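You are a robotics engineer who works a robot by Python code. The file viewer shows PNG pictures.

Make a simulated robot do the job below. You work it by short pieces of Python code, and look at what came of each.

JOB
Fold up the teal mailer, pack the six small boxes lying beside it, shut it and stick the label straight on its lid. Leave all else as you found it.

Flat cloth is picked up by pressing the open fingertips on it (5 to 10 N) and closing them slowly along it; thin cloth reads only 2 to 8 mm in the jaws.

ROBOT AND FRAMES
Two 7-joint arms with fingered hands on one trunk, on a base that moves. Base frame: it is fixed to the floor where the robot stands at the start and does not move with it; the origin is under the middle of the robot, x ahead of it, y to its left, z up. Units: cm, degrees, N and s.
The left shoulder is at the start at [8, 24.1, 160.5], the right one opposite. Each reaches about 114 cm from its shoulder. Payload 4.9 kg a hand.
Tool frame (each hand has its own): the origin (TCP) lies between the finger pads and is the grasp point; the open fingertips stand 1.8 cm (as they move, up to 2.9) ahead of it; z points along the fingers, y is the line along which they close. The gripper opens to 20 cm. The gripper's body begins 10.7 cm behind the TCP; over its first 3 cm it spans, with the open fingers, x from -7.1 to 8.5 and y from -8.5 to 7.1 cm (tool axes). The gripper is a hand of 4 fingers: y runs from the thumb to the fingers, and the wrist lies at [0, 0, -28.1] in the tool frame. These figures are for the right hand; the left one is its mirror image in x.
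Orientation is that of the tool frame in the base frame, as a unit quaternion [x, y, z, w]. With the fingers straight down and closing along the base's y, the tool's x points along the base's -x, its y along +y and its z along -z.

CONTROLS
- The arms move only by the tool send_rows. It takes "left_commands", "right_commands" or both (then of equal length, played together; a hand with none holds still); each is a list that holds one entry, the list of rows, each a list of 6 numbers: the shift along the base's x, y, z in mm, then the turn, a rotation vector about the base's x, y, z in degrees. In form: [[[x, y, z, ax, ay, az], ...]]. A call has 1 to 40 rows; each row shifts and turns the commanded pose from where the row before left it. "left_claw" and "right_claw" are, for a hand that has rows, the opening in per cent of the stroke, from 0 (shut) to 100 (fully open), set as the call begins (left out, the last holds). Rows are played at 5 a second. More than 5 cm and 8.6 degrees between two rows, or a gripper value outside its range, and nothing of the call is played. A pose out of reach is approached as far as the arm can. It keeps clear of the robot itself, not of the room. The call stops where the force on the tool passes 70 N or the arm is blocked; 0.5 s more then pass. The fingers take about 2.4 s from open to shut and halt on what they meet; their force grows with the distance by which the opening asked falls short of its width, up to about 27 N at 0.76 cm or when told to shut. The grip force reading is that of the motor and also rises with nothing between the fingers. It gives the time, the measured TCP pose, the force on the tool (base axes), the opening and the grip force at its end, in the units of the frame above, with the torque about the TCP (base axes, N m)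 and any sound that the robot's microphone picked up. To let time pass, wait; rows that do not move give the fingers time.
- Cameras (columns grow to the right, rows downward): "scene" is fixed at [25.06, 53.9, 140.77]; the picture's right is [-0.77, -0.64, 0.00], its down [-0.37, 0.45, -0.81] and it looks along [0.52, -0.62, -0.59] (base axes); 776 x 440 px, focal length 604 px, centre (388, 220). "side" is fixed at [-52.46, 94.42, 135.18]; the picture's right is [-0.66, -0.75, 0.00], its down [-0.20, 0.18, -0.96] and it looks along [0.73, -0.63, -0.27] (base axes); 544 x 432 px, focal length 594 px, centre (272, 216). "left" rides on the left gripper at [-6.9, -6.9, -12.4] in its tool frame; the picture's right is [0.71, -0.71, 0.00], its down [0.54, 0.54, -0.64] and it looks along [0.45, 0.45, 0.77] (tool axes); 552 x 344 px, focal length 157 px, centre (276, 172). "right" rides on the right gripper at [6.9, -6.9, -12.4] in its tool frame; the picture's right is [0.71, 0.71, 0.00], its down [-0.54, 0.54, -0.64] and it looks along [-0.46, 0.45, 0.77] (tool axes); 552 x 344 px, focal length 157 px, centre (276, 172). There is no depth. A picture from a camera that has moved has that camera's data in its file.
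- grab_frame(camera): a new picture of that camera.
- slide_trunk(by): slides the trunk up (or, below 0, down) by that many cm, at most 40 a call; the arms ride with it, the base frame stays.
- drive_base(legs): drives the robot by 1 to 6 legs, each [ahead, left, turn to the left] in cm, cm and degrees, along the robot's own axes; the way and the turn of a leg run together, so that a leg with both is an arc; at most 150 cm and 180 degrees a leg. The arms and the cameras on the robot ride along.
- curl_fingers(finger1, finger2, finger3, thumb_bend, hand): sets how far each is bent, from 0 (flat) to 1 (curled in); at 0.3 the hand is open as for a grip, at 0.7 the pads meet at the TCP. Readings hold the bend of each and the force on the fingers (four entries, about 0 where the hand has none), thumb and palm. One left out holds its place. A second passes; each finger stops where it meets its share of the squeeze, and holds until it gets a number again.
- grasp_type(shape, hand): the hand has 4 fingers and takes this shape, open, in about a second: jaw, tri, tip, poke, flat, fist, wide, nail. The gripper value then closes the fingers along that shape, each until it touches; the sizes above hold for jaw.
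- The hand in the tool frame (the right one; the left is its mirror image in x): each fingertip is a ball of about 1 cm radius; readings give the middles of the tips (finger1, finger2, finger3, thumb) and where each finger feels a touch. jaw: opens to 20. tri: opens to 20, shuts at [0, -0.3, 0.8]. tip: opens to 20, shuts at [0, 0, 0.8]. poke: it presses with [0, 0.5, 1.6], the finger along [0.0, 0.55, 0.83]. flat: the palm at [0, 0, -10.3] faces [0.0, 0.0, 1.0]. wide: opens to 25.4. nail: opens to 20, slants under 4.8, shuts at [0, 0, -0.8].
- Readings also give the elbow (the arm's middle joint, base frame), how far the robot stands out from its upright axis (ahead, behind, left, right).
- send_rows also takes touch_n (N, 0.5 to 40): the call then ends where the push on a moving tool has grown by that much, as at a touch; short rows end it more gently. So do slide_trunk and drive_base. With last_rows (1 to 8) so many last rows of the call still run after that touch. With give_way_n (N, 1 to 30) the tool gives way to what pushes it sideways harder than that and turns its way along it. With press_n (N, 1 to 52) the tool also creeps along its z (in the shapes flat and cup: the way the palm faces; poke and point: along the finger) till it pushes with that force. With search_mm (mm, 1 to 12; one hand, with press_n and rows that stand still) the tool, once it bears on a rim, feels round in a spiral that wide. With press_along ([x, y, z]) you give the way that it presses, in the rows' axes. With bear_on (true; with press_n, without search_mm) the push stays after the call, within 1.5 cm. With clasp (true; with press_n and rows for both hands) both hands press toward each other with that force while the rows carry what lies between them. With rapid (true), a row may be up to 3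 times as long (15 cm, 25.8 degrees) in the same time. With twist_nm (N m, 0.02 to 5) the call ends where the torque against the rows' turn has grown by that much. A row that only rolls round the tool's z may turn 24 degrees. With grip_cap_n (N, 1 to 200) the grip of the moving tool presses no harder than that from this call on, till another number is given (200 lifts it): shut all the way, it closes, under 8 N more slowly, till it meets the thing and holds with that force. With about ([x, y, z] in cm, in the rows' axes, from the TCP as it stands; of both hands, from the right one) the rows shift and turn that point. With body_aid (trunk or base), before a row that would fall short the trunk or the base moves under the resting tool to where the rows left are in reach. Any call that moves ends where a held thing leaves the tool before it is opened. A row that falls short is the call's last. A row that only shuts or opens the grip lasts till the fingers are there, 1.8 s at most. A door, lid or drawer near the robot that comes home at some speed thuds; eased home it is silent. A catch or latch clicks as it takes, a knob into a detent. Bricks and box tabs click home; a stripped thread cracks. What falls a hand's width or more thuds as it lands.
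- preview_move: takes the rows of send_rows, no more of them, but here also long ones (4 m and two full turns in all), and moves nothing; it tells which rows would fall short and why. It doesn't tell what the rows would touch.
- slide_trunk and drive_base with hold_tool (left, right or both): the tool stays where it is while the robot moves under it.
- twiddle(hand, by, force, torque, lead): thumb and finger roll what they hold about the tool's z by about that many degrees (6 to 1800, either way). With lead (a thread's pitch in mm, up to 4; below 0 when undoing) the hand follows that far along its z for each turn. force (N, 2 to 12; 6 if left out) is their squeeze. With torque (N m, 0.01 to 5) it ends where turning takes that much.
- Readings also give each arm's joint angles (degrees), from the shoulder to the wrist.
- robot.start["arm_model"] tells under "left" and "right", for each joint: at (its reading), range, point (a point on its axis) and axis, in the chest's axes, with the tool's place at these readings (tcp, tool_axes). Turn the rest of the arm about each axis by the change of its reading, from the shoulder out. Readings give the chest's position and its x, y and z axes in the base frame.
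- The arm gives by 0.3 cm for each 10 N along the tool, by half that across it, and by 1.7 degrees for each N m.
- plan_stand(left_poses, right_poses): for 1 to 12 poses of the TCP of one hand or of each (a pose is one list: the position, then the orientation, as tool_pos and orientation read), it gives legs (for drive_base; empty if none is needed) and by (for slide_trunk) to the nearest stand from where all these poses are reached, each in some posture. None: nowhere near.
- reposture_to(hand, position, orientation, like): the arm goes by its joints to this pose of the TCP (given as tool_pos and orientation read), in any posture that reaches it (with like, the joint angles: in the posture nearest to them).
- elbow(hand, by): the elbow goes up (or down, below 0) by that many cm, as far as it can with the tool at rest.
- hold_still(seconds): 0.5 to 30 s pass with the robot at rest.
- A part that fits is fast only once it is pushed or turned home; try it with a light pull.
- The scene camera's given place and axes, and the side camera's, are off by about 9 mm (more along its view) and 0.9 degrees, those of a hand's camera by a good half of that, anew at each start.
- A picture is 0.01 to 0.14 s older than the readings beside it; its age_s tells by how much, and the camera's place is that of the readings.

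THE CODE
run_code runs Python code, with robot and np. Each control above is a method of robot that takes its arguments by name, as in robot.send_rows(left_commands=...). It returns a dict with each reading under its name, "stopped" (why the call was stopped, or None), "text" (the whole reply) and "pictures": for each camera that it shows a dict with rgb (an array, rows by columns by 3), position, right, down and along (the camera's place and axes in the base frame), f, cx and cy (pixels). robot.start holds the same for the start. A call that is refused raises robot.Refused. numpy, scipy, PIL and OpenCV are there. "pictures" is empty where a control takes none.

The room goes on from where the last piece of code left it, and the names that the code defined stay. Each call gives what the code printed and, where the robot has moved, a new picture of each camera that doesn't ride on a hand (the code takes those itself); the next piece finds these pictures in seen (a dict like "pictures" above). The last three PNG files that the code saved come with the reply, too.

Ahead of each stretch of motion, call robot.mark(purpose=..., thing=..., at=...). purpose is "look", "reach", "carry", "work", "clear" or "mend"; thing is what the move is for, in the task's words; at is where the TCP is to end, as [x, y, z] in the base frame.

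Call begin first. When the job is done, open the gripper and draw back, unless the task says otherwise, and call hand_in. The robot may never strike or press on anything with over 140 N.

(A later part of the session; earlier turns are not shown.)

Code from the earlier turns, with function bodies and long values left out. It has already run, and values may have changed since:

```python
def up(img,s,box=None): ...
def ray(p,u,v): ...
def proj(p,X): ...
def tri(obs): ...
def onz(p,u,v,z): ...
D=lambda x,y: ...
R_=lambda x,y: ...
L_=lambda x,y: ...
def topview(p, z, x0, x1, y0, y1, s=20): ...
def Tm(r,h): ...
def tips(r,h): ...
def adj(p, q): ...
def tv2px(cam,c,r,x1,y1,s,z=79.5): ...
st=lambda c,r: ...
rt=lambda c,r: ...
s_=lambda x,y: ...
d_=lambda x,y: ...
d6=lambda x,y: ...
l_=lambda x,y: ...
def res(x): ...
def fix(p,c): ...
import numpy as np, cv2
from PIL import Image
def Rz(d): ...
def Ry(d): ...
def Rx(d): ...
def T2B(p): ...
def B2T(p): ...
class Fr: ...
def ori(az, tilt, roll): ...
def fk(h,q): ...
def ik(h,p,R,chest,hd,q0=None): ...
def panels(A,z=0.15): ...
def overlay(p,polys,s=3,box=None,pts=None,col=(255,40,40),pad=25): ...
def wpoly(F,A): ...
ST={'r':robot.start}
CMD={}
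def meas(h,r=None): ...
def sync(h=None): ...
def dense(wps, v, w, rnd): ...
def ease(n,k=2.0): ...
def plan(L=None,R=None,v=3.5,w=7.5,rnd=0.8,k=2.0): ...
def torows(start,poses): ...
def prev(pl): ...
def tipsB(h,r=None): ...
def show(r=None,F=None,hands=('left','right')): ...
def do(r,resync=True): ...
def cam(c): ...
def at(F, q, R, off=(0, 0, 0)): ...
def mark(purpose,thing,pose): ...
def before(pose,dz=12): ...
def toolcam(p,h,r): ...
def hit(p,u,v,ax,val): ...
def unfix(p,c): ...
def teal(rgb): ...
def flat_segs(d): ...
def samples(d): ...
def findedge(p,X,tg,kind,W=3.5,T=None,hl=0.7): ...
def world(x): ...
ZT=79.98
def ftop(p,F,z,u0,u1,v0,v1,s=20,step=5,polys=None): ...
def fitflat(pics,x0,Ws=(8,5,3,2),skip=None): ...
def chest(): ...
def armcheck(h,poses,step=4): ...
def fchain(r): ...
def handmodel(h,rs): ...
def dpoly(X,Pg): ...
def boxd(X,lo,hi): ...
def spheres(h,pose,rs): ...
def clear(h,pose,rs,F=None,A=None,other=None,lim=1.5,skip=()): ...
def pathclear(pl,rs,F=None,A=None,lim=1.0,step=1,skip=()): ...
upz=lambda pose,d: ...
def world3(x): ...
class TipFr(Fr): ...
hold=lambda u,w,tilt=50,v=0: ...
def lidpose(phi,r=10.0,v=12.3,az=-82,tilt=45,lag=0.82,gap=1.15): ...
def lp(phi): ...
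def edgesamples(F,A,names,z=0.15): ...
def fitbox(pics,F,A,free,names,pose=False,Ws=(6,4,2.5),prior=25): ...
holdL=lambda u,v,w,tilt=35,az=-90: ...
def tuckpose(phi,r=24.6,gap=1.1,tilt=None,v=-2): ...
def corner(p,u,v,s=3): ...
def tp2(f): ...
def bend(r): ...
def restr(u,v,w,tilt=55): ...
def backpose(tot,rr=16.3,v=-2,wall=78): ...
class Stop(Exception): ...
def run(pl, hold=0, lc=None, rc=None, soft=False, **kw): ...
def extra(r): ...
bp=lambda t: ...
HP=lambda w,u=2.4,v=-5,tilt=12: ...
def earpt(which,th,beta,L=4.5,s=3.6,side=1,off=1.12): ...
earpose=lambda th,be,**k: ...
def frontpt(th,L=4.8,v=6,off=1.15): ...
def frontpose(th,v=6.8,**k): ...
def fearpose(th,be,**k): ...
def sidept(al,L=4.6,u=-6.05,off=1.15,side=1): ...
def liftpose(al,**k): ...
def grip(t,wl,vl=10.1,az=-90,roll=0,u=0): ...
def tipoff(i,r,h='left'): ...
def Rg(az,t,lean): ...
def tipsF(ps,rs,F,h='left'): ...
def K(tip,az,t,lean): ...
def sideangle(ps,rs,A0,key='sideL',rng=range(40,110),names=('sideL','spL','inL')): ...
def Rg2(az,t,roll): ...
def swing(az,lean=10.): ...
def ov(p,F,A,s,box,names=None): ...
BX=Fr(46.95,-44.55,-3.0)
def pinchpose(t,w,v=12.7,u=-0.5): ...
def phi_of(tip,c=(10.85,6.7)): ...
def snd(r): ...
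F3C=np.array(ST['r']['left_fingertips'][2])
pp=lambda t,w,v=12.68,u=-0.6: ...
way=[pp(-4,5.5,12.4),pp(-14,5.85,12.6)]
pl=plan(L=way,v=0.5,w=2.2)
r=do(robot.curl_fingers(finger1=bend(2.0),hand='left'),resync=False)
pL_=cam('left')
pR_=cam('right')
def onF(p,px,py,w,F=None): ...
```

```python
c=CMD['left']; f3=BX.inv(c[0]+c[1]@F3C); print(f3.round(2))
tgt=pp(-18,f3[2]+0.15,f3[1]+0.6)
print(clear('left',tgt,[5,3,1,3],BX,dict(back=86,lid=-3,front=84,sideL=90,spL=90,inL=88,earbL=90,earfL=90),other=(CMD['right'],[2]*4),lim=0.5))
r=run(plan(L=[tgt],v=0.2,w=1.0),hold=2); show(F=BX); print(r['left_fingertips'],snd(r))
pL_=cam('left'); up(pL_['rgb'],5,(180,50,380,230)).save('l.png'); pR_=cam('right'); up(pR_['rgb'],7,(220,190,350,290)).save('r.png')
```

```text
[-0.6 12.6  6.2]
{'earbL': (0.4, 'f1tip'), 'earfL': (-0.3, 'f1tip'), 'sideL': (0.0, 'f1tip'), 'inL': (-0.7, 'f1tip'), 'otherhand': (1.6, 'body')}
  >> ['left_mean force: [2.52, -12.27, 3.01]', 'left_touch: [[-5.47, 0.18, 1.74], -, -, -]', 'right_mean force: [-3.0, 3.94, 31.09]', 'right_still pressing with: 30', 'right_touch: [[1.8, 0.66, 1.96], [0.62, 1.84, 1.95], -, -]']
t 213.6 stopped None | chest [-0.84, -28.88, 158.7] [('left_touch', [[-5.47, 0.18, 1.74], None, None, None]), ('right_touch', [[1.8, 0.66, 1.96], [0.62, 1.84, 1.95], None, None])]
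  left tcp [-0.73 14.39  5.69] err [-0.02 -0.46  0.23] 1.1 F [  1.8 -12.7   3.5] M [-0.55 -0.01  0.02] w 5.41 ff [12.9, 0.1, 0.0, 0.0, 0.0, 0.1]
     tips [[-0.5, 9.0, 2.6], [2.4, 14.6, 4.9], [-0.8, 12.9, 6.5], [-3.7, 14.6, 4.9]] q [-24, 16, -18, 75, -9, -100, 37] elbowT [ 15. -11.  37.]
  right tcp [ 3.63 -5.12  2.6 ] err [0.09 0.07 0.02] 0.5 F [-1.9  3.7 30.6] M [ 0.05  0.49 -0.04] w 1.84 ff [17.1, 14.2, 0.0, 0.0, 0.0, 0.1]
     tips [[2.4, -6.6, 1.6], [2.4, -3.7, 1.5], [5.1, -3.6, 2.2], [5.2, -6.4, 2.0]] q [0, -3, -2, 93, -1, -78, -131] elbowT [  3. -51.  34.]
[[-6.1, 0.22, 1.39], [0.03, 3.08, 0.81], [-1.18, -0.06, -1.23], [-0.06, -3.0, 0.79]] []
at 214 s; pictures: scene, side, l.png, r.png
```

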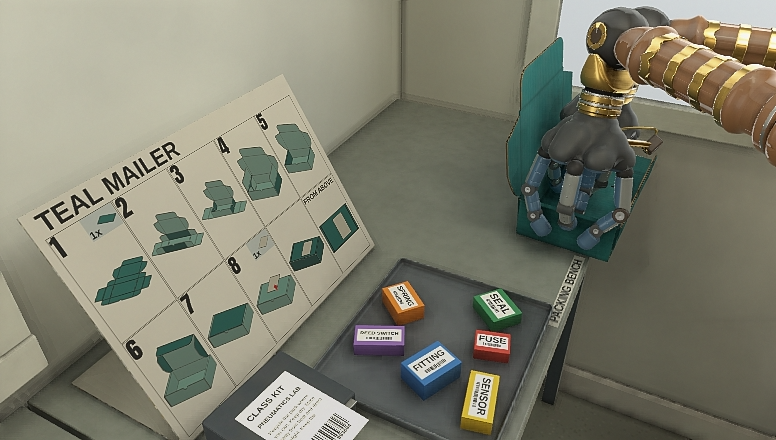

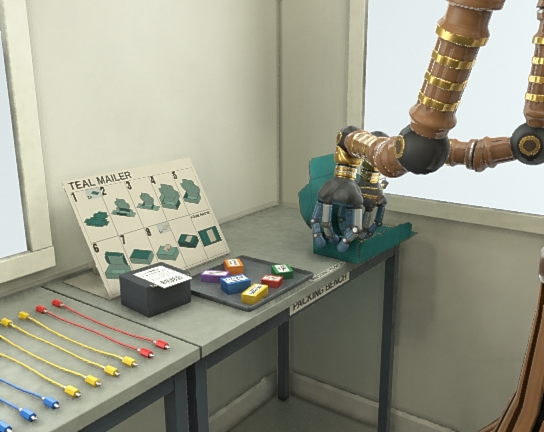

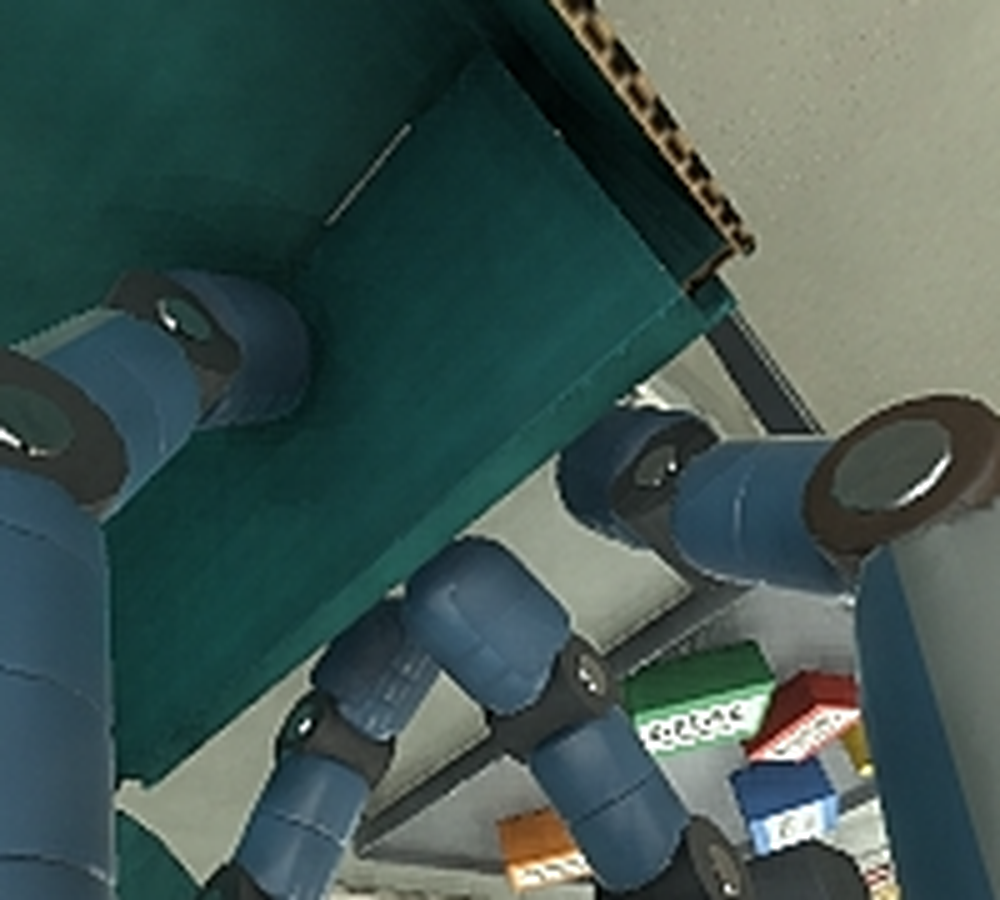

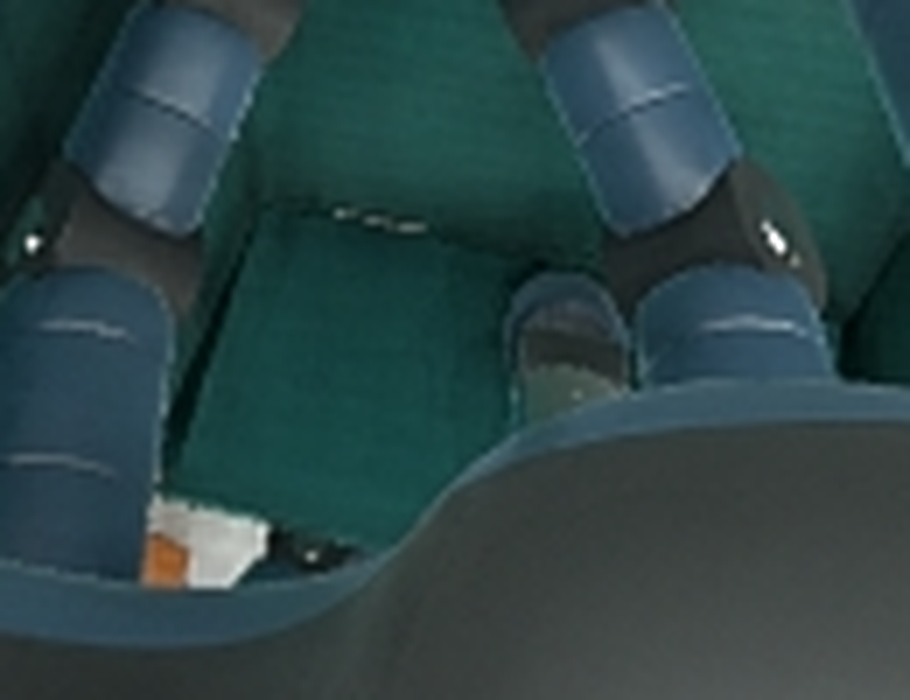

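```python
vB=BX.p([0,1,0])-BX.p([0,0,0]); uB=BX.p([1,0,0])-BX.p([0,0,0])
mv=lambda ps,du=0,dv=0,dw=0:(ps[0]+uB*du+vB*dv+np.array([0,0,dw]),ps[1])
c=CMD['left']
mark('work','teal mailer: press the left inner wall out against the ears',mv(c,0,0.8,-0.6))
r=run(plan(L=[mv(c,0,-1.45,-0.15),mv(c,0,-1.65,-1.05)],v=0.5)); show(F=BX,hands=('left',))
r=run({'right':[CMD['right']]*5},press_n=44,press_along=[0,0,-1],bear_on=True); show(F=BX,hands=('right',))
c=CMD['left']
rows=[mv(c,0,0.15*min(i,8),0.035*i) for i in range(1,15)]
r=run({'left':rows},press_n=20,press_along=list(vB),soft=True); show(F=BX); print(r['left_fingertips'],snd(r))
pL_=cam('left'); up(pL_['rgb'],5,(180,50,380,230)).save('l.png'); pR_=cam('right'); up(pR_['rgb'],7,(220,190,350,290)).save('r.png')
```

```text
>> ['left_touch: [[-4.53, 0.09, 1.57], -, [-1.65, -0.02, -1.19], -]', 'right_still pressing with: 30', 'right_touch: [[1.8, 0.49, 1.98], [0.63, 1.81, 1.94], -, -]']
t 215.5 stopped None | chest [-0.81, -28.63, 158.69] [('left_touch', [[-4.53, 0.09, 1.57], None, [-1.65, -0.02, -1.19], None]), ('right_touch', [[1.8, 0.49, 1.98], [0.63, 1.81, 1.94], None, None])]
  left tcp [-0.72 13.28  4.93] err [-0.01  0.09  0.52] 1.0 F [ 0.9  1.9 11.4] M [-0.66 -0.02  0.01] w 4.46 ff [9.6, 0.1, 10.3, 0.0, 0.1, 0.0]
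     tips [[-0.6, 8.8, 2.3], [2.4, 13.6, 4.2], [-0.7, 12.2, 5.6], [-3.7, 13.4, 4.1]] q [-25, 17, -19, 72, -8, -99, 39] elbowT [ 16. -12.  37.]
  >> ['left_mean force: [0.47, 1.25, 9.08]', 'left_touch: [[-4.56, 0.03, 1.59], -, [-1.47, 0.06, -1.2], -]', 'right_mean force: [-6.65, 0.1, 41.32]', 'right_still pressing with: 44', 'right_touch: [[1.8, 0.52, 1.91], [0.45, 1.69, 1.89], -, -]']
t 216.8 stopped None | chest [-1.11, -28.68, 158.77] [('left_touch', [[-4.56, 0.03, 1.59], None, [-1.47, 0.06, -1.2], None]), ('right_touch', [[1.8, 0.52, 1.91], [0.45, 1.69, 1.89], None, None])]
  right tcp [ 3.59 -5.24  2.38] err [ 0.05 -0.06 -0.2 ] 0.3 F [-8.1  1.6 44.2] M [-0.06  0.67 -0.06] w 1.95 ff [25.7, 18.5, 0.1, 0.0, 0.0, 0.0]
     tips [[2.5, -6.8, 1.4], [2.4, -3.8, 1.3], [5.1, -3.8, 2.0], [5.2, -6.6, 1.8]] q [0, -3, -2, 93, -1, -78, -131] elbowT [  3. -52.  34.]
  >> ['left_touch: [[-4.9, 0.01, 1.74], -, -, -]', 'right_still pressing with: 44', 'right_touch: [[1.86, 0.52, 2.08], [0.55, 1.76, 1.96], -, -]', 'stopped in row 5 (left hand): the held thing left the tool; the commanded pose is now the measured one']
  >> ['left_touch: [[-5.85, -0.04, 1.75], -, -, -]', 'right_still pressing with: 44', 'right_touch: [[1.75, 0.62, 1.9], [0.52, 1.95, 1.93], -, -]']
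t 220.8 stopped None | chest [-0.94, -28.71, 158.77] [('left_touch', [[-5.85, -0.04, 1.75], None, None, None]), ('right_touch', [[1.75, 0.62, 1.9], [0.52, 1.95, 1.93], None, None])]
  left tcp [-0.61 15.13  5.65] err [-0.09  0.76  0.09] 0.7 F [ -0.4 -15.1   4.3] M [-0.63 -0.01  0.  ] w 5.68 ff [15.1, 0.1, 0.0, 0.0, 0.0, 0.0]
     tips [[-0.6, 9.3, 2.4], [2.5, 15.4, 4.9], [-0.7, 13.6, 6.4], [-3.6, 15.3, 4.9]] q [-23, 16, -18, 75, -9, -100, 36] elbowT [ 15. -11.  37.]
  right tcp [ 3.78 -5.08  2.59] err [0.24 0.11 0.01] 0.5 F [-5.7  3.  44.9] M [ 0.    0.71 -0.04] w 1.91 ff [24.5, 20.3, 0.0, 0.0, 0.0, 0.1]
     tips [[2.6, -6.5, 1.5], [2.5, -3.5, 1.5], [5.3, -3.6, 2.2], [5.3, -6.4, 2.0]] q [0, -2, -2, 93, -1, -79, -131] elbowT [  3. -52.  34.]
[[-6.5, -0.02, 1.39], [0.03, 3.08, 0.81], [-1.23, -0.1, -1.2], [-0.06, -3.0, 0.79]] []
at 221 s; pictures: scene, side, l.png, r.png
```

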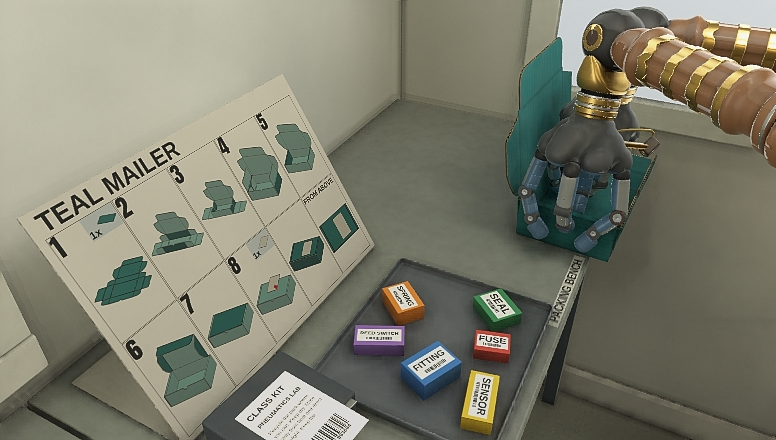

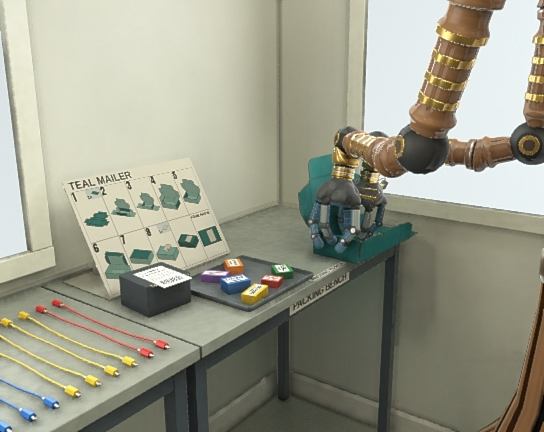

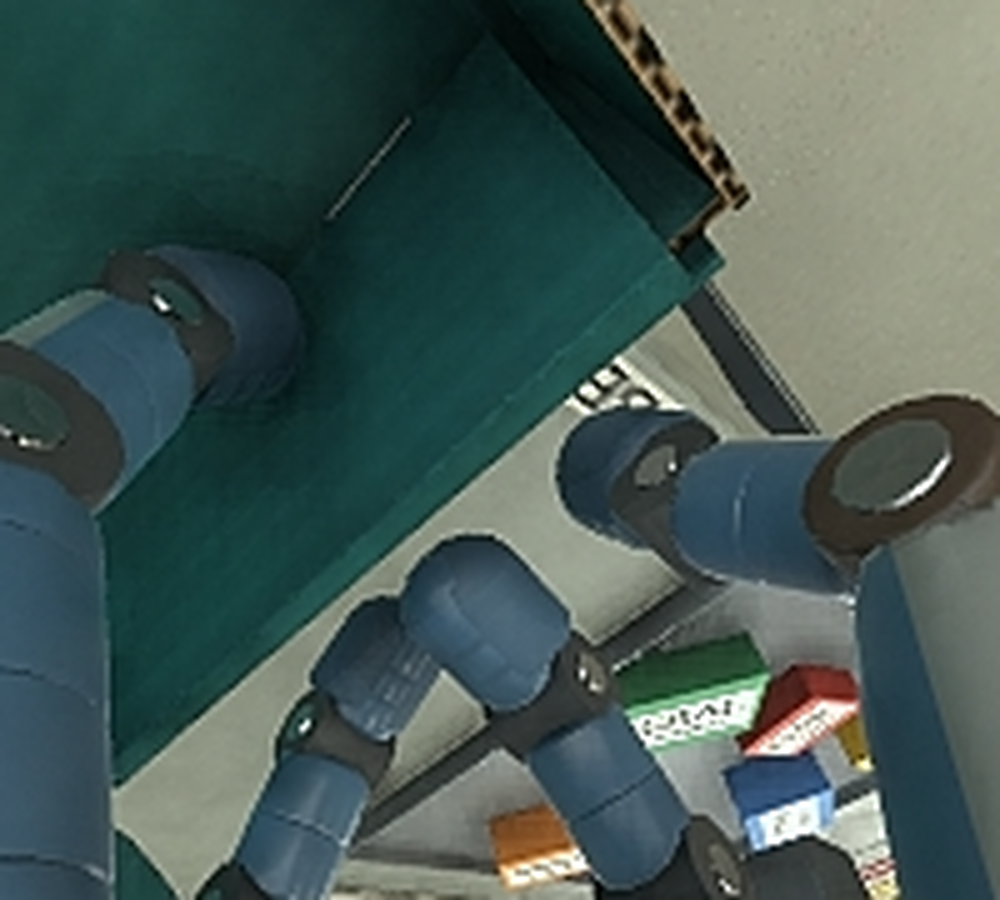

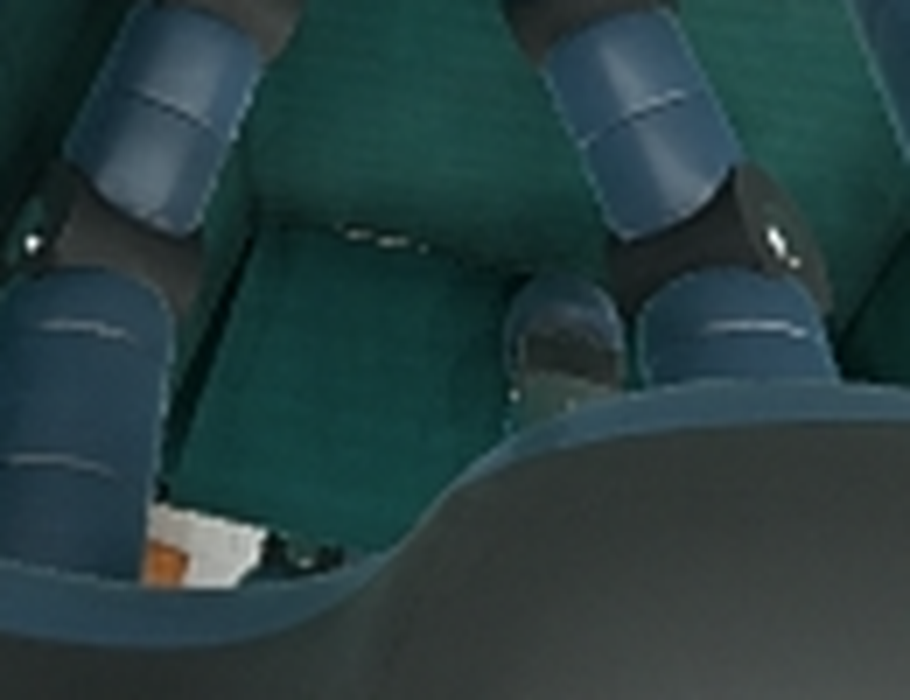

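```python
for nm,(x,y) in {'tab end a':(328,218),'tab end b':(409,118)}.items(): print(nm,onF(pL_,180+x/5-0.5,50+y/5-0.5,0.3).round(2))
print(BX.inv(CMD['left'][0]).round(2))
c=CMD['left']; c=mv(c,0,0,0)
r=run(plan(L=[mv(c,0,0.15,0.5),mv(c,0,0.7,0.85)],v=0.2),hold=2,soft=True); show(F=BX); print(r['left_fingertips'],snd(r))
pL_=cam('left'); up(pL_['rgb'],5,(180,50,380,230)).save('l.png'); pR_=cam('right'); up(pR_['rgb'],7,(220,190,350,290)).save('r.png')
```

```text
tab end a [-2.48 10.02  0.3 ]
tab end b [-4.76 10.03  0.3 ]
[-0.52 14.37  5.55]
  >> ['left_mean force: [2.88, -13.71, -5.29]', 'left_touch: [[-6.28, 0.11, 1.67], -, -, -]', 'right_mean force: [-6.83, 2.1, 46.41]', 'right_still pressing with: 44', 'right_touch: [[1.79, 0.53, 1.9], [0.64, 1.77, 1.92], -, -]']
t 222.9 stopped None | chest [-0.77, -28.68, 158.69] [('left_touch', [[-6.28, 0.11, 1.67], None, None, None]), ('right_touch', [[1.79, 0.53, 1.9], [0.64, 1.77, 1.92], None, None])]
  left tcp [-0.49 15.97  6.07] err [ 0.02  0.9  -0.33] 0.2 F [  1.1 -13.9  -5.6] M [-0.2  -0.01 -0.01] w 6.1 ff [13.7, 0.1, 0.0, 0.0, 0.0, 0.0]
     tips [[-0.4, 9.9, 2.6], [2.6, 16.3, 5.3], [-0.6, 14.4, 6.8], [-3.5, 16.2, 5.3]] q [-23, 15, -18, 76, -10, -101, 36] elbowT [ 15. -11.  37.]
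  right tcp [ 3.68 -5.    2.61] err [0.14 0.18 0.03] 0.5 F [-6.8  3.5 46.8] M [ 0.01  0.74 -0.05] w 1.84 ff [24.4, 22.0, 0.0, 0.0, 0.1, 0.0]
     tips [[2.5, -6.5, 1.5], [2.4, -3.6, 1.6], [5.2, -3.5, 2.2], [5.2, -6.3, 2.0]] q [0, -2, -2, 93, -1, -79, -131] elbowT [  3. -52.  34.]
[[-6.86, 0.13, 1.43], [0.03, 3.08, 0.81], [-1.23, -0.1, -1.2], [-0.06, -3.0, 0.79]] []
at 223 s; pictures: scene, side, l.png, r.png
```

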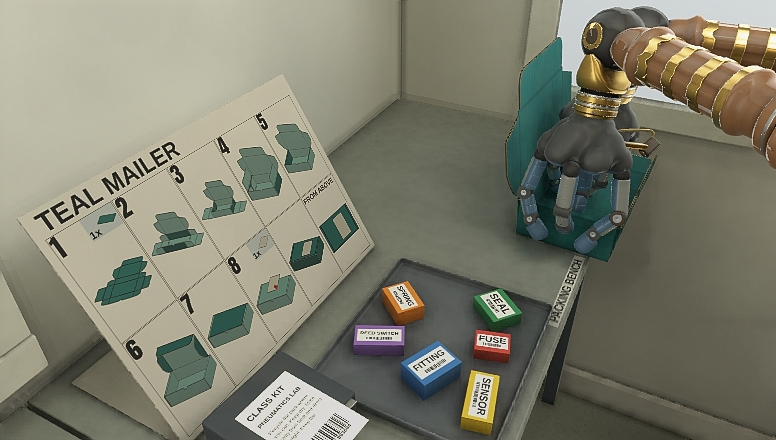

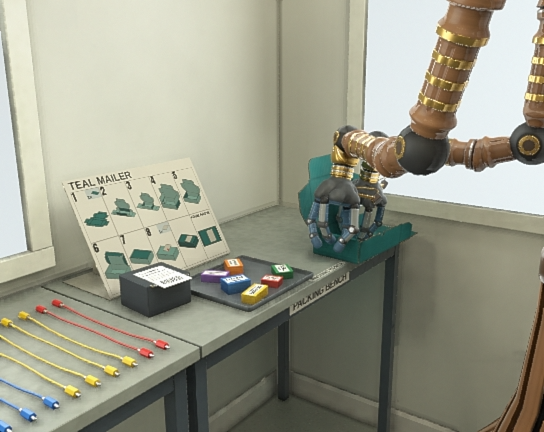

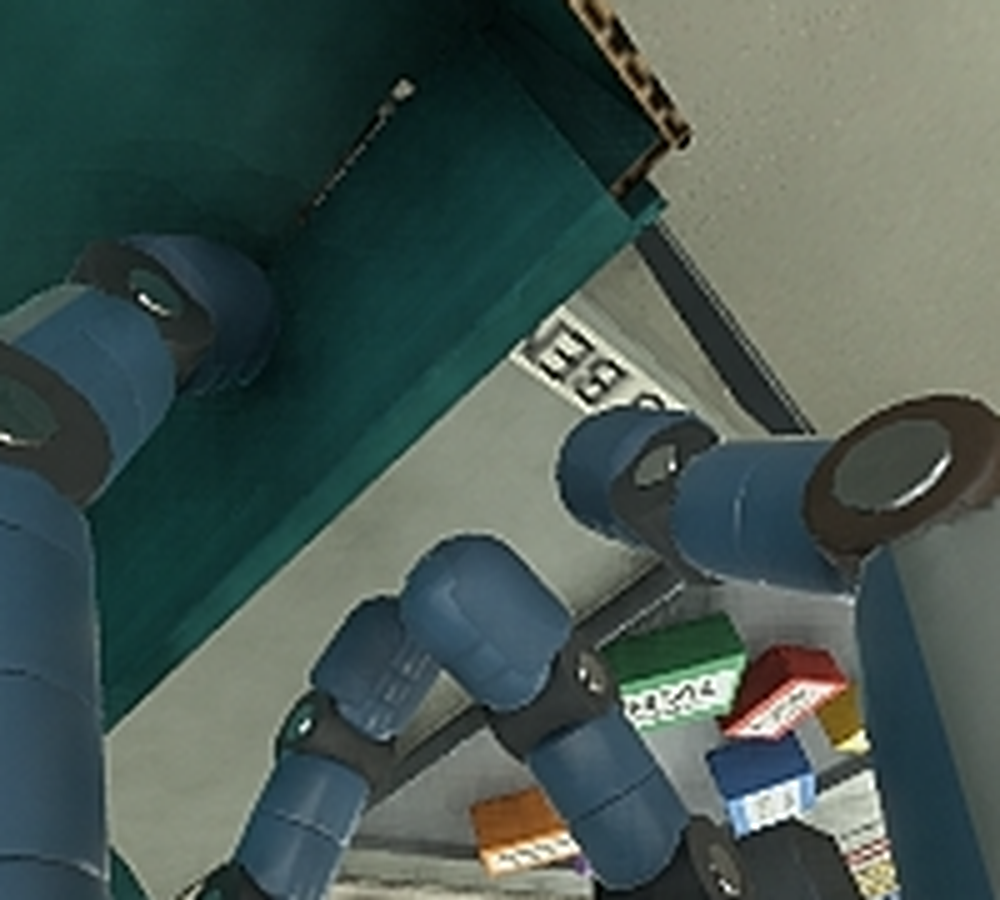

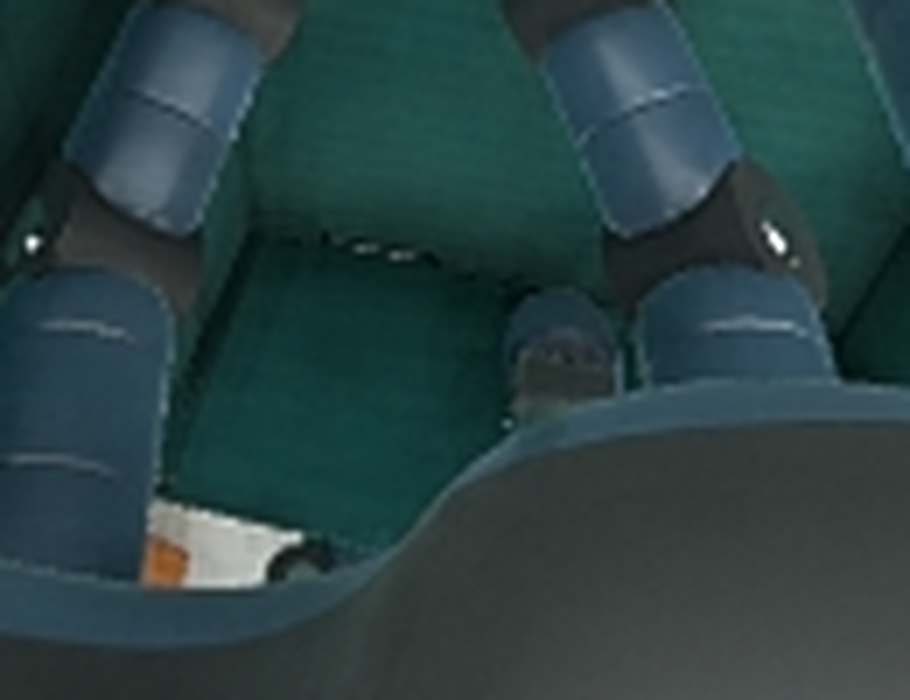

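```python
c=CMD['left']
mark('work','teal mailer: press the left tabs into their slots',mv(c,0,0,-1.4))
r=run(plan(L=[mv(c,0,0.0,-1.4)],v=0.25),hold=2,soft=True); show(F=BX); print(r['left_fingertips'],snd(r)); print(r['text'][-300:])
pL_=cam('left'); up(pL_['rgb'],5,(180,30,380,210)).save('l.png'); pR_=cam('right'); up(pR_['rgb'],7,(220,190,350,290)).save('r.png')
```

```text
>> ['left_mean force: [1.89, -15.36, 7.78]', 'left_touch: [[-5.91, 0.0, 1.57], -, -, -]', 'right_mean force: [-5.82, 2.55, 45.64]', 'right_still pressing with: 44', 'right_touch: [[1.84, 0.49, 1.89], [0.57, 1.77, 1.83], -, -]']
t 225.1 stopped None | chest [-0.96, -28.76, 158.81] [('left_touch', [[-5.91, 0.0, 1.57], None, None, None]), ('right_touch', [[1.84, 0.49, 1.89], [0.57, 1.77, 1.83], None, None])]
  left tcp [-0.45 15.75  5.27] err [0.07 0.68 0.27] 1.2 F [ -0.5 -15.5   7.6] M [-0.9  -0.01 -0.04] w 5.75 ff [15.5, 0.0, 0.0, 0.0, 0.1, 0.0]
     tips [[-0.5, 9.8, 2.0], [2.6, 16.0, 4.5], [-0.6, 14.2, 6.1], [-3.4, 15.9, 4.5]] q [-22, 15, -18, 75, -9, -99, 36] elbowT [ 15. -11.  36.]
  right tcp [ 3.67 -4.97  2.61] err [0.13 0.21 0.03] 0.6 F [-5.1  4.4 46.2] M [0.11 0.75 0.01] w 1.86 ff [21.1, 24.4, 0.0, 0.0, 0.0, 0.0]
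     tips [[2.6, -6.5, 1.6], [2.4, -3.6, 1.6], [5.1, -3.5, 2.2], [5.2, -6.3, 2.0]] q [0, -2, -2, 93, -1, -79, -131] elbowT [  3. -52.  34.]
[[-6.61, -0.02, 1.37], [0.03, 3.08, 0.81], [-1.23, -0.1, -1.2], [-0.06, -3.0, 0.79]] []
a turn about the tool's z of: [250.0, -140.0]
trunk travel left (down, up): [-60.5, 23.5]
robot x, y, heading: [-0.85, -28.74, 12.3]
stands out: [62.4, 30.0, 34.2, 35.0]
chest position: [-0.96, -28.76, 158.81]
chest axes: [[0.9774, 0.2114, 0.0009], [-0.2114, 0.9774, 0.0006], [-0.0007, -0.0008, 1.0]]
at 225 s; pictures: scene, side, l.png, r.png
```

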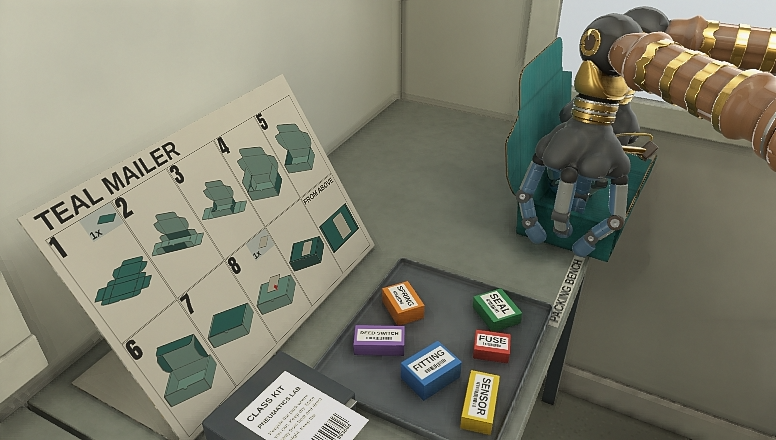

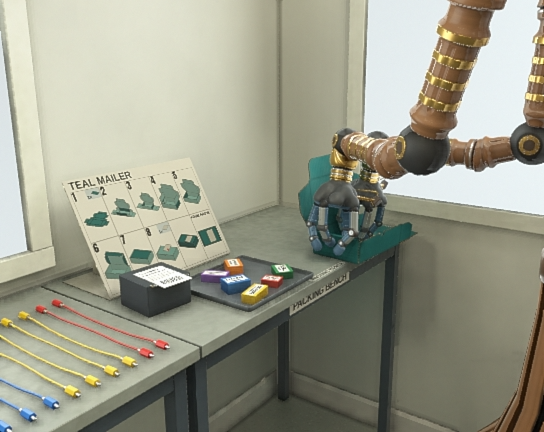

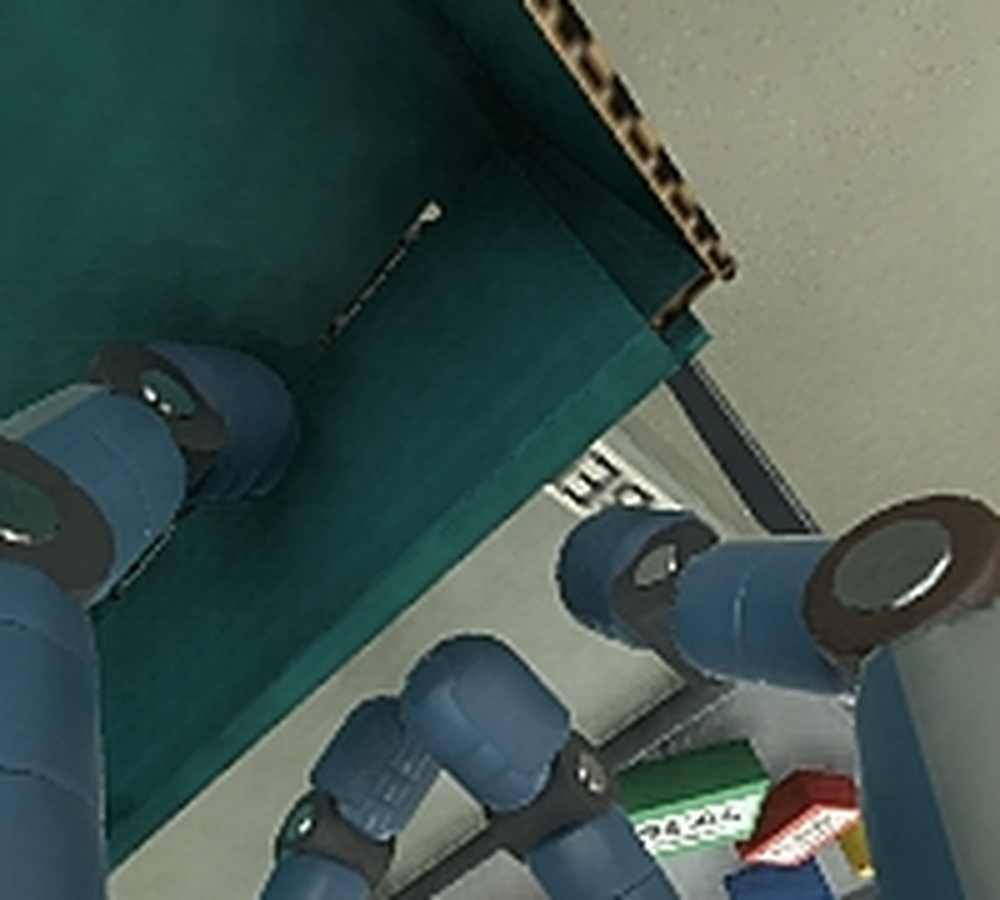

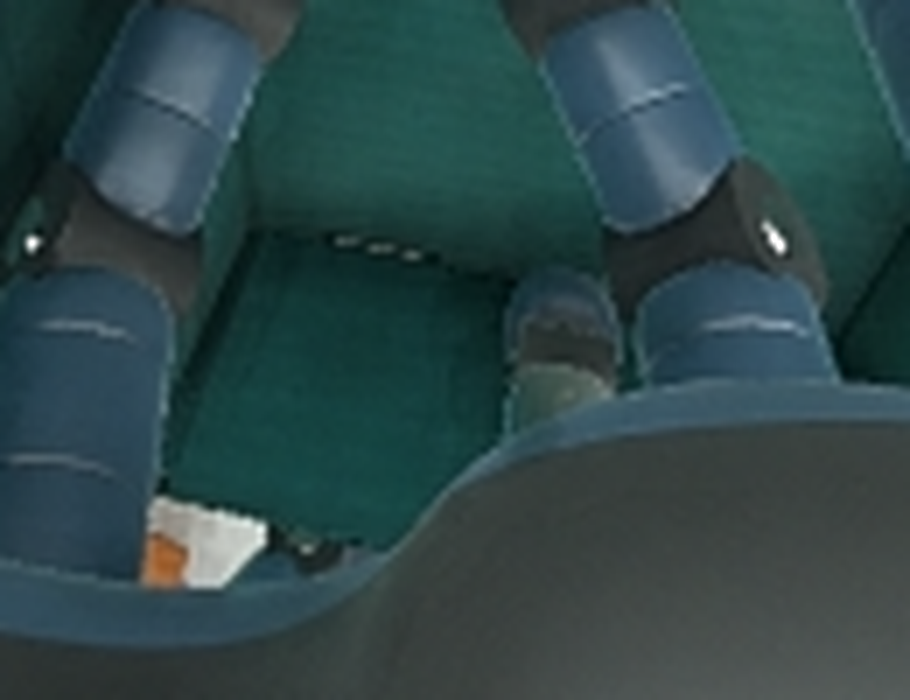

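```python
for nm,(x,y) in {'tab a':(335,332),'tab b':(420,222),'slot end':(432,210),'inner corner':(510,152)}.items(): print(nm,[onF(pL_,180+x/5-0.5,30+y/5-0.5,w).round(2) for w in (0.24,0.5)])
for nm,(x,y) in {'spine inner front':(650,325),'spine outer front':(682,360),'outer corner':(708,338),'front wall end':(735,272)}.items():
    print(nm,[onF(pL_,180+x/5-0.5,30+y/5-0.5,w).round(2) for w in (6.5,6.8)])
im=up(pL_['rgb'],14,(232,52,302,112)); a=np.asarray(im).astype(float); Image.fromarray(np.clip(255*(a/120)**0.8,0,255).astype(np.uint8)).save('l.png')
im=up(pR_['rgb'],16,(248,214,300,240)); a=np.asarray(im).astype(float); Image.fromarray(np.clip(255*(a/120)**0.8,0,255).astype(np.uint8)).save('r.png')
print(BX.inv(pL_['position']).round(1),BX.inv(pR_['position']).round(1))
print(ST['r']['text'])
```

```text
tab a [array([-2.41, 10.83,  0.24]), array([-2.49, 10.73,  0.5 ])]
tab b [array([-4.83, 10.77,  0.24]), array([-4.87, 10.68,  0.5 ])]
slot end [array([-5.1 , 10.8 ,  0.24]), array([-5.13, 10.7 ,  0.5 ])]
inner corner [array([-6.59, 11.18,  0.24]), array([-6.6 , 11.08,  0.5 ])]
spine inner front [array([-6.83, 11.2 ,  6.5 ]), array([-6.84, 10.99,  6.8 ])]
spine outer front [array([-6.85, 11.88,  6.5 ]), array([-6.86, 11.65,  6.8 ])]
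outer corner [array([-7.22, 11.9 ,  6.5 ]), array([-7.22, 11.67,  6.8 ])]
front wall end [array([-7.83, 11.47,  6.5 ]), array([-7.81, 11.25,  6.8 ])]
[-7.2  5.4 15. ] [  1.7 -14.6  14.9]
clock: 225.1
left_tool_pos: [52.28, -18.33, 85.25]
left_orientation: [0.643, 0.752, 0.095, -0.111]
left_wrist_force: [1.9, -15.4, 7.6]
left_mean force: [1.89, -15.36, 7.78]
left_wrist_torque: [-0.89, -0.15, -0.04]
left_grip_width: 5.75
left_grasp_force: 7.6
left_shape: fingers
left_bend: [0.47, 0.62, 0.81, 0.62]
left_finger forces: [15.5, 0.0, 0.0, 0.0, 0.1, 0.0]
left_fingertips: [[-6.61, -0.02, 1.37], [0.03, 3.08, 0.81], [-1.23, -0.1, -1.2], [-0.06, -3.0, 0.79]]
left_touch: [[-5.91, 0.0, 1.57], -, -, -]
left_joint angles: [-22.5, 15.2, -18.0, 74.8, -9.0, -99.3, 35.5]
left_elbow: [16.78, -7.47, 116.39]
right_tool_pos: [59.59, -38.15, 82.59]
right_orientation: [-0.465, 0.879, -0.026, 0.1]
right_wrist_force: [-5.7, 3.6, 46.2]
right_mean force: [-5.82, 2.55, 45.64]
right_still pressing with: 44
right_wrist_torque: [-0.01, 0.76, 0.01]
right_grip_width: 1.86
right_grasp_force: 0.1
right_shape: jaw
right_bend: [0.66, 0.66, 0.66, 0.66]
right_finger forces: [21.1, 24.4, 0.0, 0.0, 0.0, 0.0]
right_fingertips: [[2.0, -0.14, 0.77], [-0.03, 1.98, 0.8], [-2.01, 0.02, 0.72], [-0.01, -1.93, 0.9]]
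right_touch: [[1.84, 0.49, 1.89], [0.57, 1.77, 1.83], -, -]
right_joint angles: [-0.4, -2.5, -2.1, 92.8, -0.6, -78.6, -130.9]
right_elbow: [14.06, -49.68, 114.02]
left joints allow a turn about the tool's z of: [250.0, -140.0]
trunk travel left (down, up): [-60.5, 23.5]
robot x, y, heading: [-0.85, -28.74, 12.3]
stands out: [62.4, 30.0, 34.2, 35.0]
chest position: [-0.96, -28.76, 158.81]
chest axes: [[0.9774, 0.2114, 0.0009], [-0.2114, 0.9774, 0.0006], [-0.0007, -0.0008, 1.0]]
at 225 s; pictures: l.png, r.png
```

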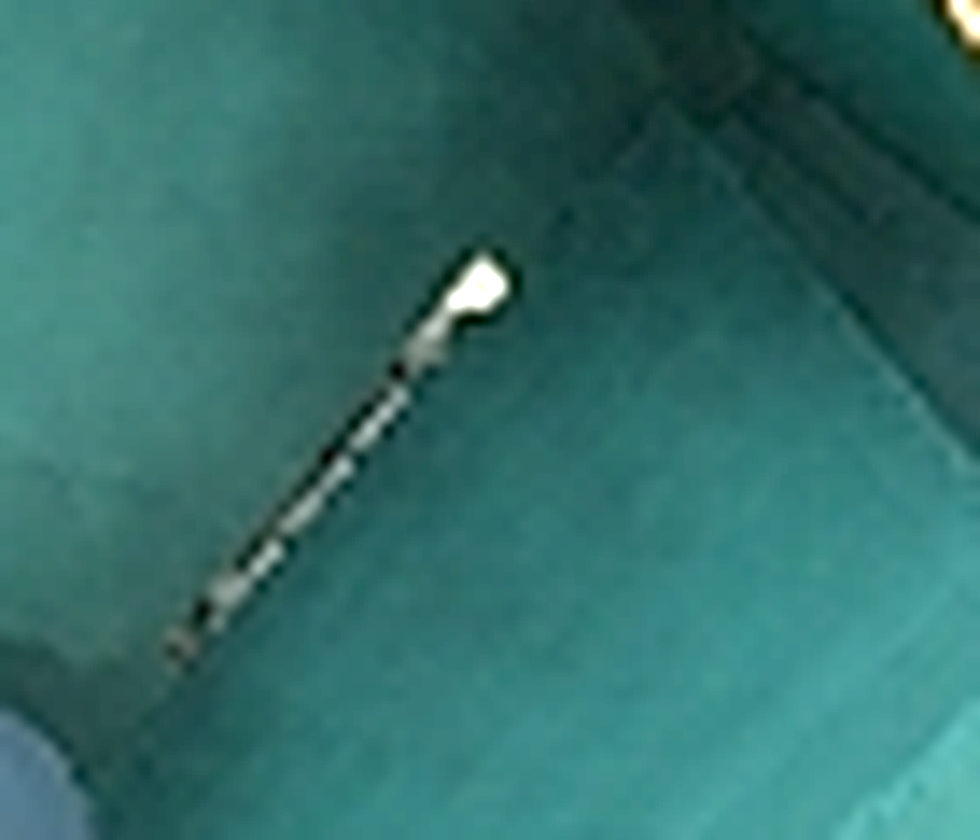

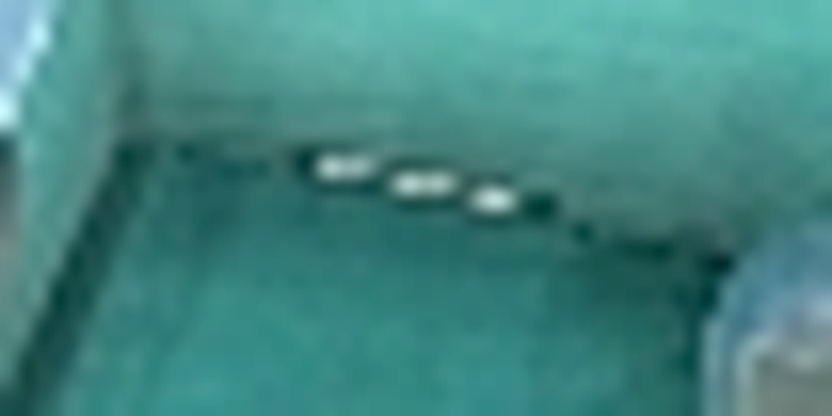

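```python
for x,y in ((345,166),(422,183),(493,199)): print([onF(pR_,248+x/16-0.5,214+y/16-0.5,w).round(2) for w in (0.1,0.3,0.5)])
for x,y in ((232,588),(318,497),(378,425)): print([onF(pL_,232+x/14-0.5,52+y/14-0.5,w).round(2) for w in (0.1,0.3,0.5)])
# slot geometry on the flat right side, from the right camera
for x,y in ((134,105),(275,118),(274,139),(134,127),(510,140),(679,153),(672,179),(506,162),(50,77),(400,104),(780,135)): print(onF(pR_,230+x/4-0.5,60+y/4-0.5,0.24).round(2))
```

```text
[array([ 5.08, 10.76,  0.1 ]), array([ 5.03, 10.42,  0.3 ]), array([ 4.98, 10.08,  0.5 ])]
[array([ 4.19, 10.8 ,  0.1 ]), array([ 4.16, 10.46,  0.3 ]), array([ 4.13, 10.11,  0.5 ])]
[array([ 3.39, 10.84,  0.1 ]), array([ 3.36, 10.5 ,  0.3 ]), array([ 3.34, 10.15,  0.5 ])]
[array([-2.63, 10.86,  0.1 ]), array([-2.69, 10.78,  0.3 ]), array([-2.75, 10.71,  0.5 ])]
[array([-3.45, 10.91,  0.1 ]), array([-3.5 , 10.84,  0.3 ]), array([-3.55, 10.76,  0.5 ])]
[array([-4.03, 10.92,  0.1 ]), array([-4.08, 10.85,  0.3 ]), array([-4.12, 10.77,  0.5 ])]
[  5.63 -11.38   0.24]
[  2.56 -11.35   0.24]
[  2.53 -10.94   0.24]
[  5.64 -10.94   0.24]
[ -2.19 -11.3    0.24]
[ -5.33 -11.32   0.24]
[ -5.44 -10.84   0.24]
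[ -2.25 -10.89   0.24]
[  7.49 -11.79   0.24]
[  0.1  -11.79   0.24]
[ -6.86 -11.76   0.24]
at 225 s; pictures: none, as the robot has not moved
```

```python
r=do(robot.curl_fingers(finger1=bend(7.6),hand='left'),resync=False); show(F=BX,hands=('left',)); print(r['left_fingertips'],r['left_bend'],snd(r))
pL_=cam('left'); up(pL_['rgb'],5,(180,30,380,210)).save('l.png'); pR_=cam('right')
im=up(pR_['rgb'],16,(248,214,300,240)); a=np.asarray(im).astype(float); Image.fromarray(np.clip(255*(a/120)**0.8,0,255).astype(np.uint8)).save('r.png')
```

```text
>> ['left_mean force: [0.27, -3.73, 7.63]', 'left_touch: [[-7.61, 0.19, 2.37], -, -, -]', 'right_mean force: [-5.47, 0.69, 45.17]', 'right_still pressing with: 44', 'right_touch: [[1.77, 0.63, 1.89], [0.52, 1.86, 1.92], -, -]']
t 226.4 stopped None | chest [-1.01, -28.7, 158.75] [('left_touch', [[-7.61, 0.19, 2.37], None, None, None]), ('right_touch', [[1.77, 0.63, 1.89], [0.52, 1.86, 1.92], None, None])]
  left tcp [-0.49 16.42  5.09] err [0.02 1.36 0.08] 0.4 F [-0.5 -3.   7.5] M [-0.58  0.03 -0.03] w 6.53 ff [7.9, 0.0, 0.0, 0.0, 0.1, 0.0]
     tips [[-0.6, 9.8, 1.6], [2.6, 16.7, 4.3], [-0.6, 14.9, 5.9], [-3.5, 16.6, 4.3]] q [-22, 15, -18, 74, -10, -100, 36] elbowT [ 15. -11.  36.]
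[[-7.36, -0.11, 1.32], [0.03, 3.08, 0.81], [-1.23, -0.1, -1.2], [-0.06, -3.0, 0.79]] [0.43, 0.62, 0.81, 0.62] []
at 226 s; pictures: scene, side, l.png, r.png
```

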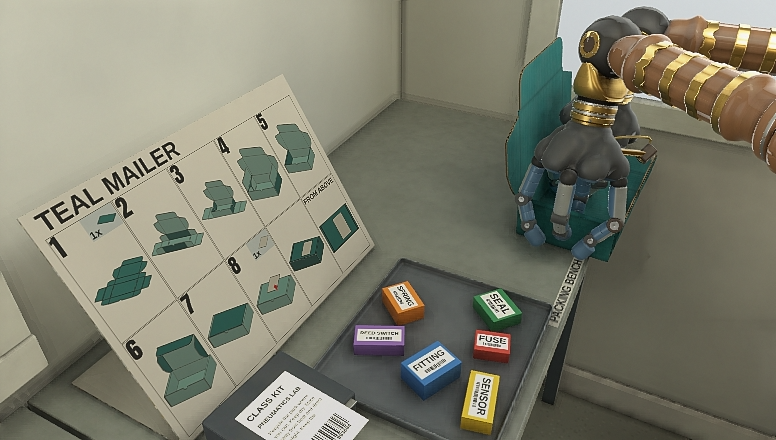

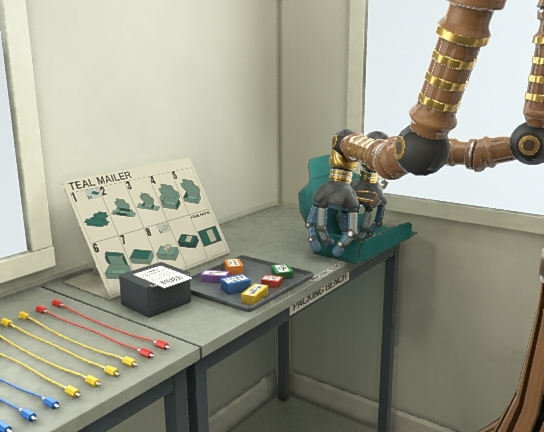

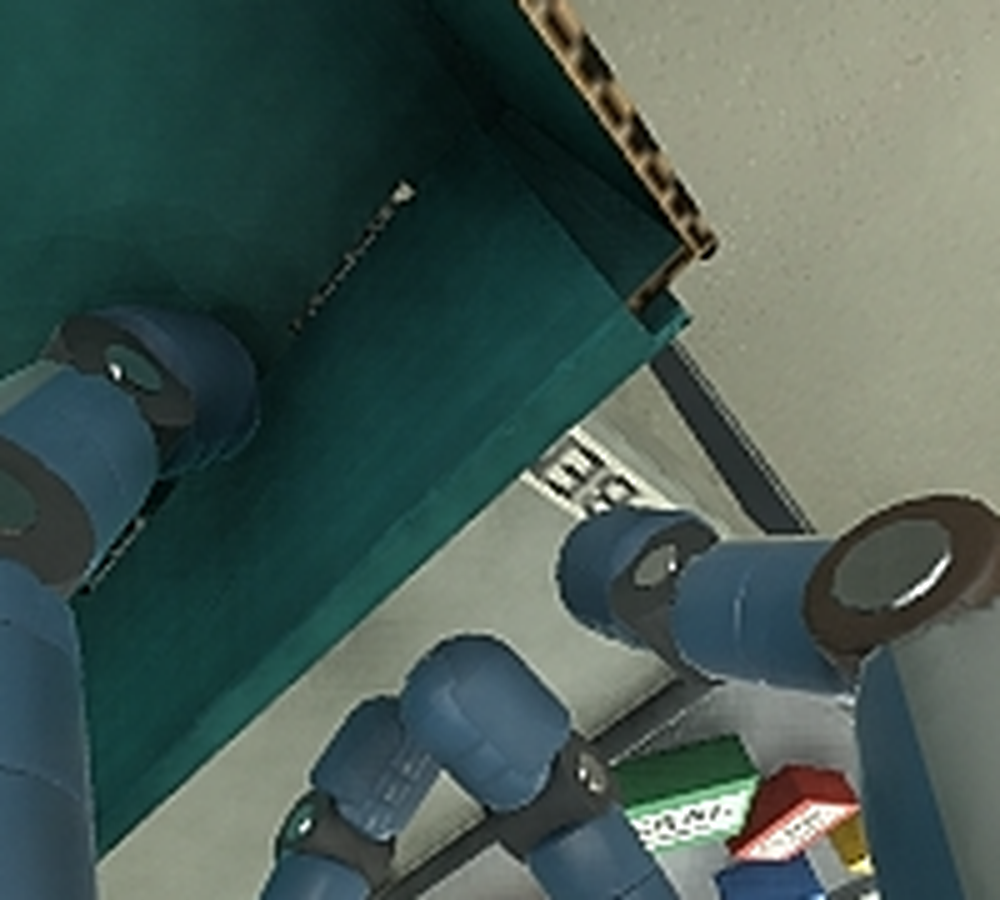

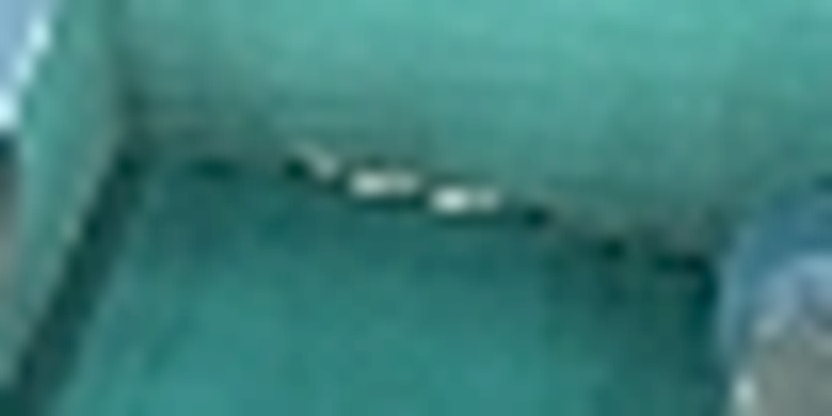

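```python
tipsL=np.array(ST['r']['left_fingertips'])
m=meas('left'); dlt=m[0]-CMD['left'][0]; CMD['left']=(m[0]+BX.p([0,0.15,-0.2])-BX.p([0,0,0]),CMD['left'][1])
c=CMD['left']
mark('reach','teal mailer: top of the left wall',pinchpose(12,8.0,v=11.15,u=0))
r=run(plan(L=[mv(c,0,-0.7,0.8),mv(c,0,-1.0,1.8)],v=0.6),soft=True); show(F=BX,hands=('left',)); print(snd(r)); sync('left')
pL_=cam('left'); up(pL_['rgb'],5,(180,30,380,210)).save('l.png'); pR_=cam('right')
im=up(pR_['rgb'],16,(248,214,300,240)); a=np.asarray(im).astype(float); Image.fromarray(np.clip(255*(a/120)**0.8,0,255).astype(np.uint8)).save('r.png')
```

```text
>> ['right_still pressing with: 44', 'right_touch: [[1.76, 0.46, 1.98], [0.57, 1.8, 1.87], -, -]']
t 228.1 stopped None | chest [-0.91, -28.54, 158.73] [('right_touch', [[1.76, 0.46, 1.98], [0.57, 1.8, 1.87], None, None])]
  left tcp [-0.6 15.6  6.5] err [-0.11  0.03 -0.19] 0.7 F [ 0.1 -0.9  0.7] M [-0.03  0.02  0.  ] w 6.96 ff [0.0, 0.0, 0.0, 0.1, 0.0, 0.0]
     tips [[-0.6, 8.4, 2.9], [2.5, 15.9, 5.7], [-0.7, 14.1, 7.2], [-3.6, 15.8, 5.7]] q [-23, 16, -18, 75, -10, -102, 36] elbowT [ 15. -11.  37.]
[]
at 228 s; pictures: scene, side, l.png, r.png
```

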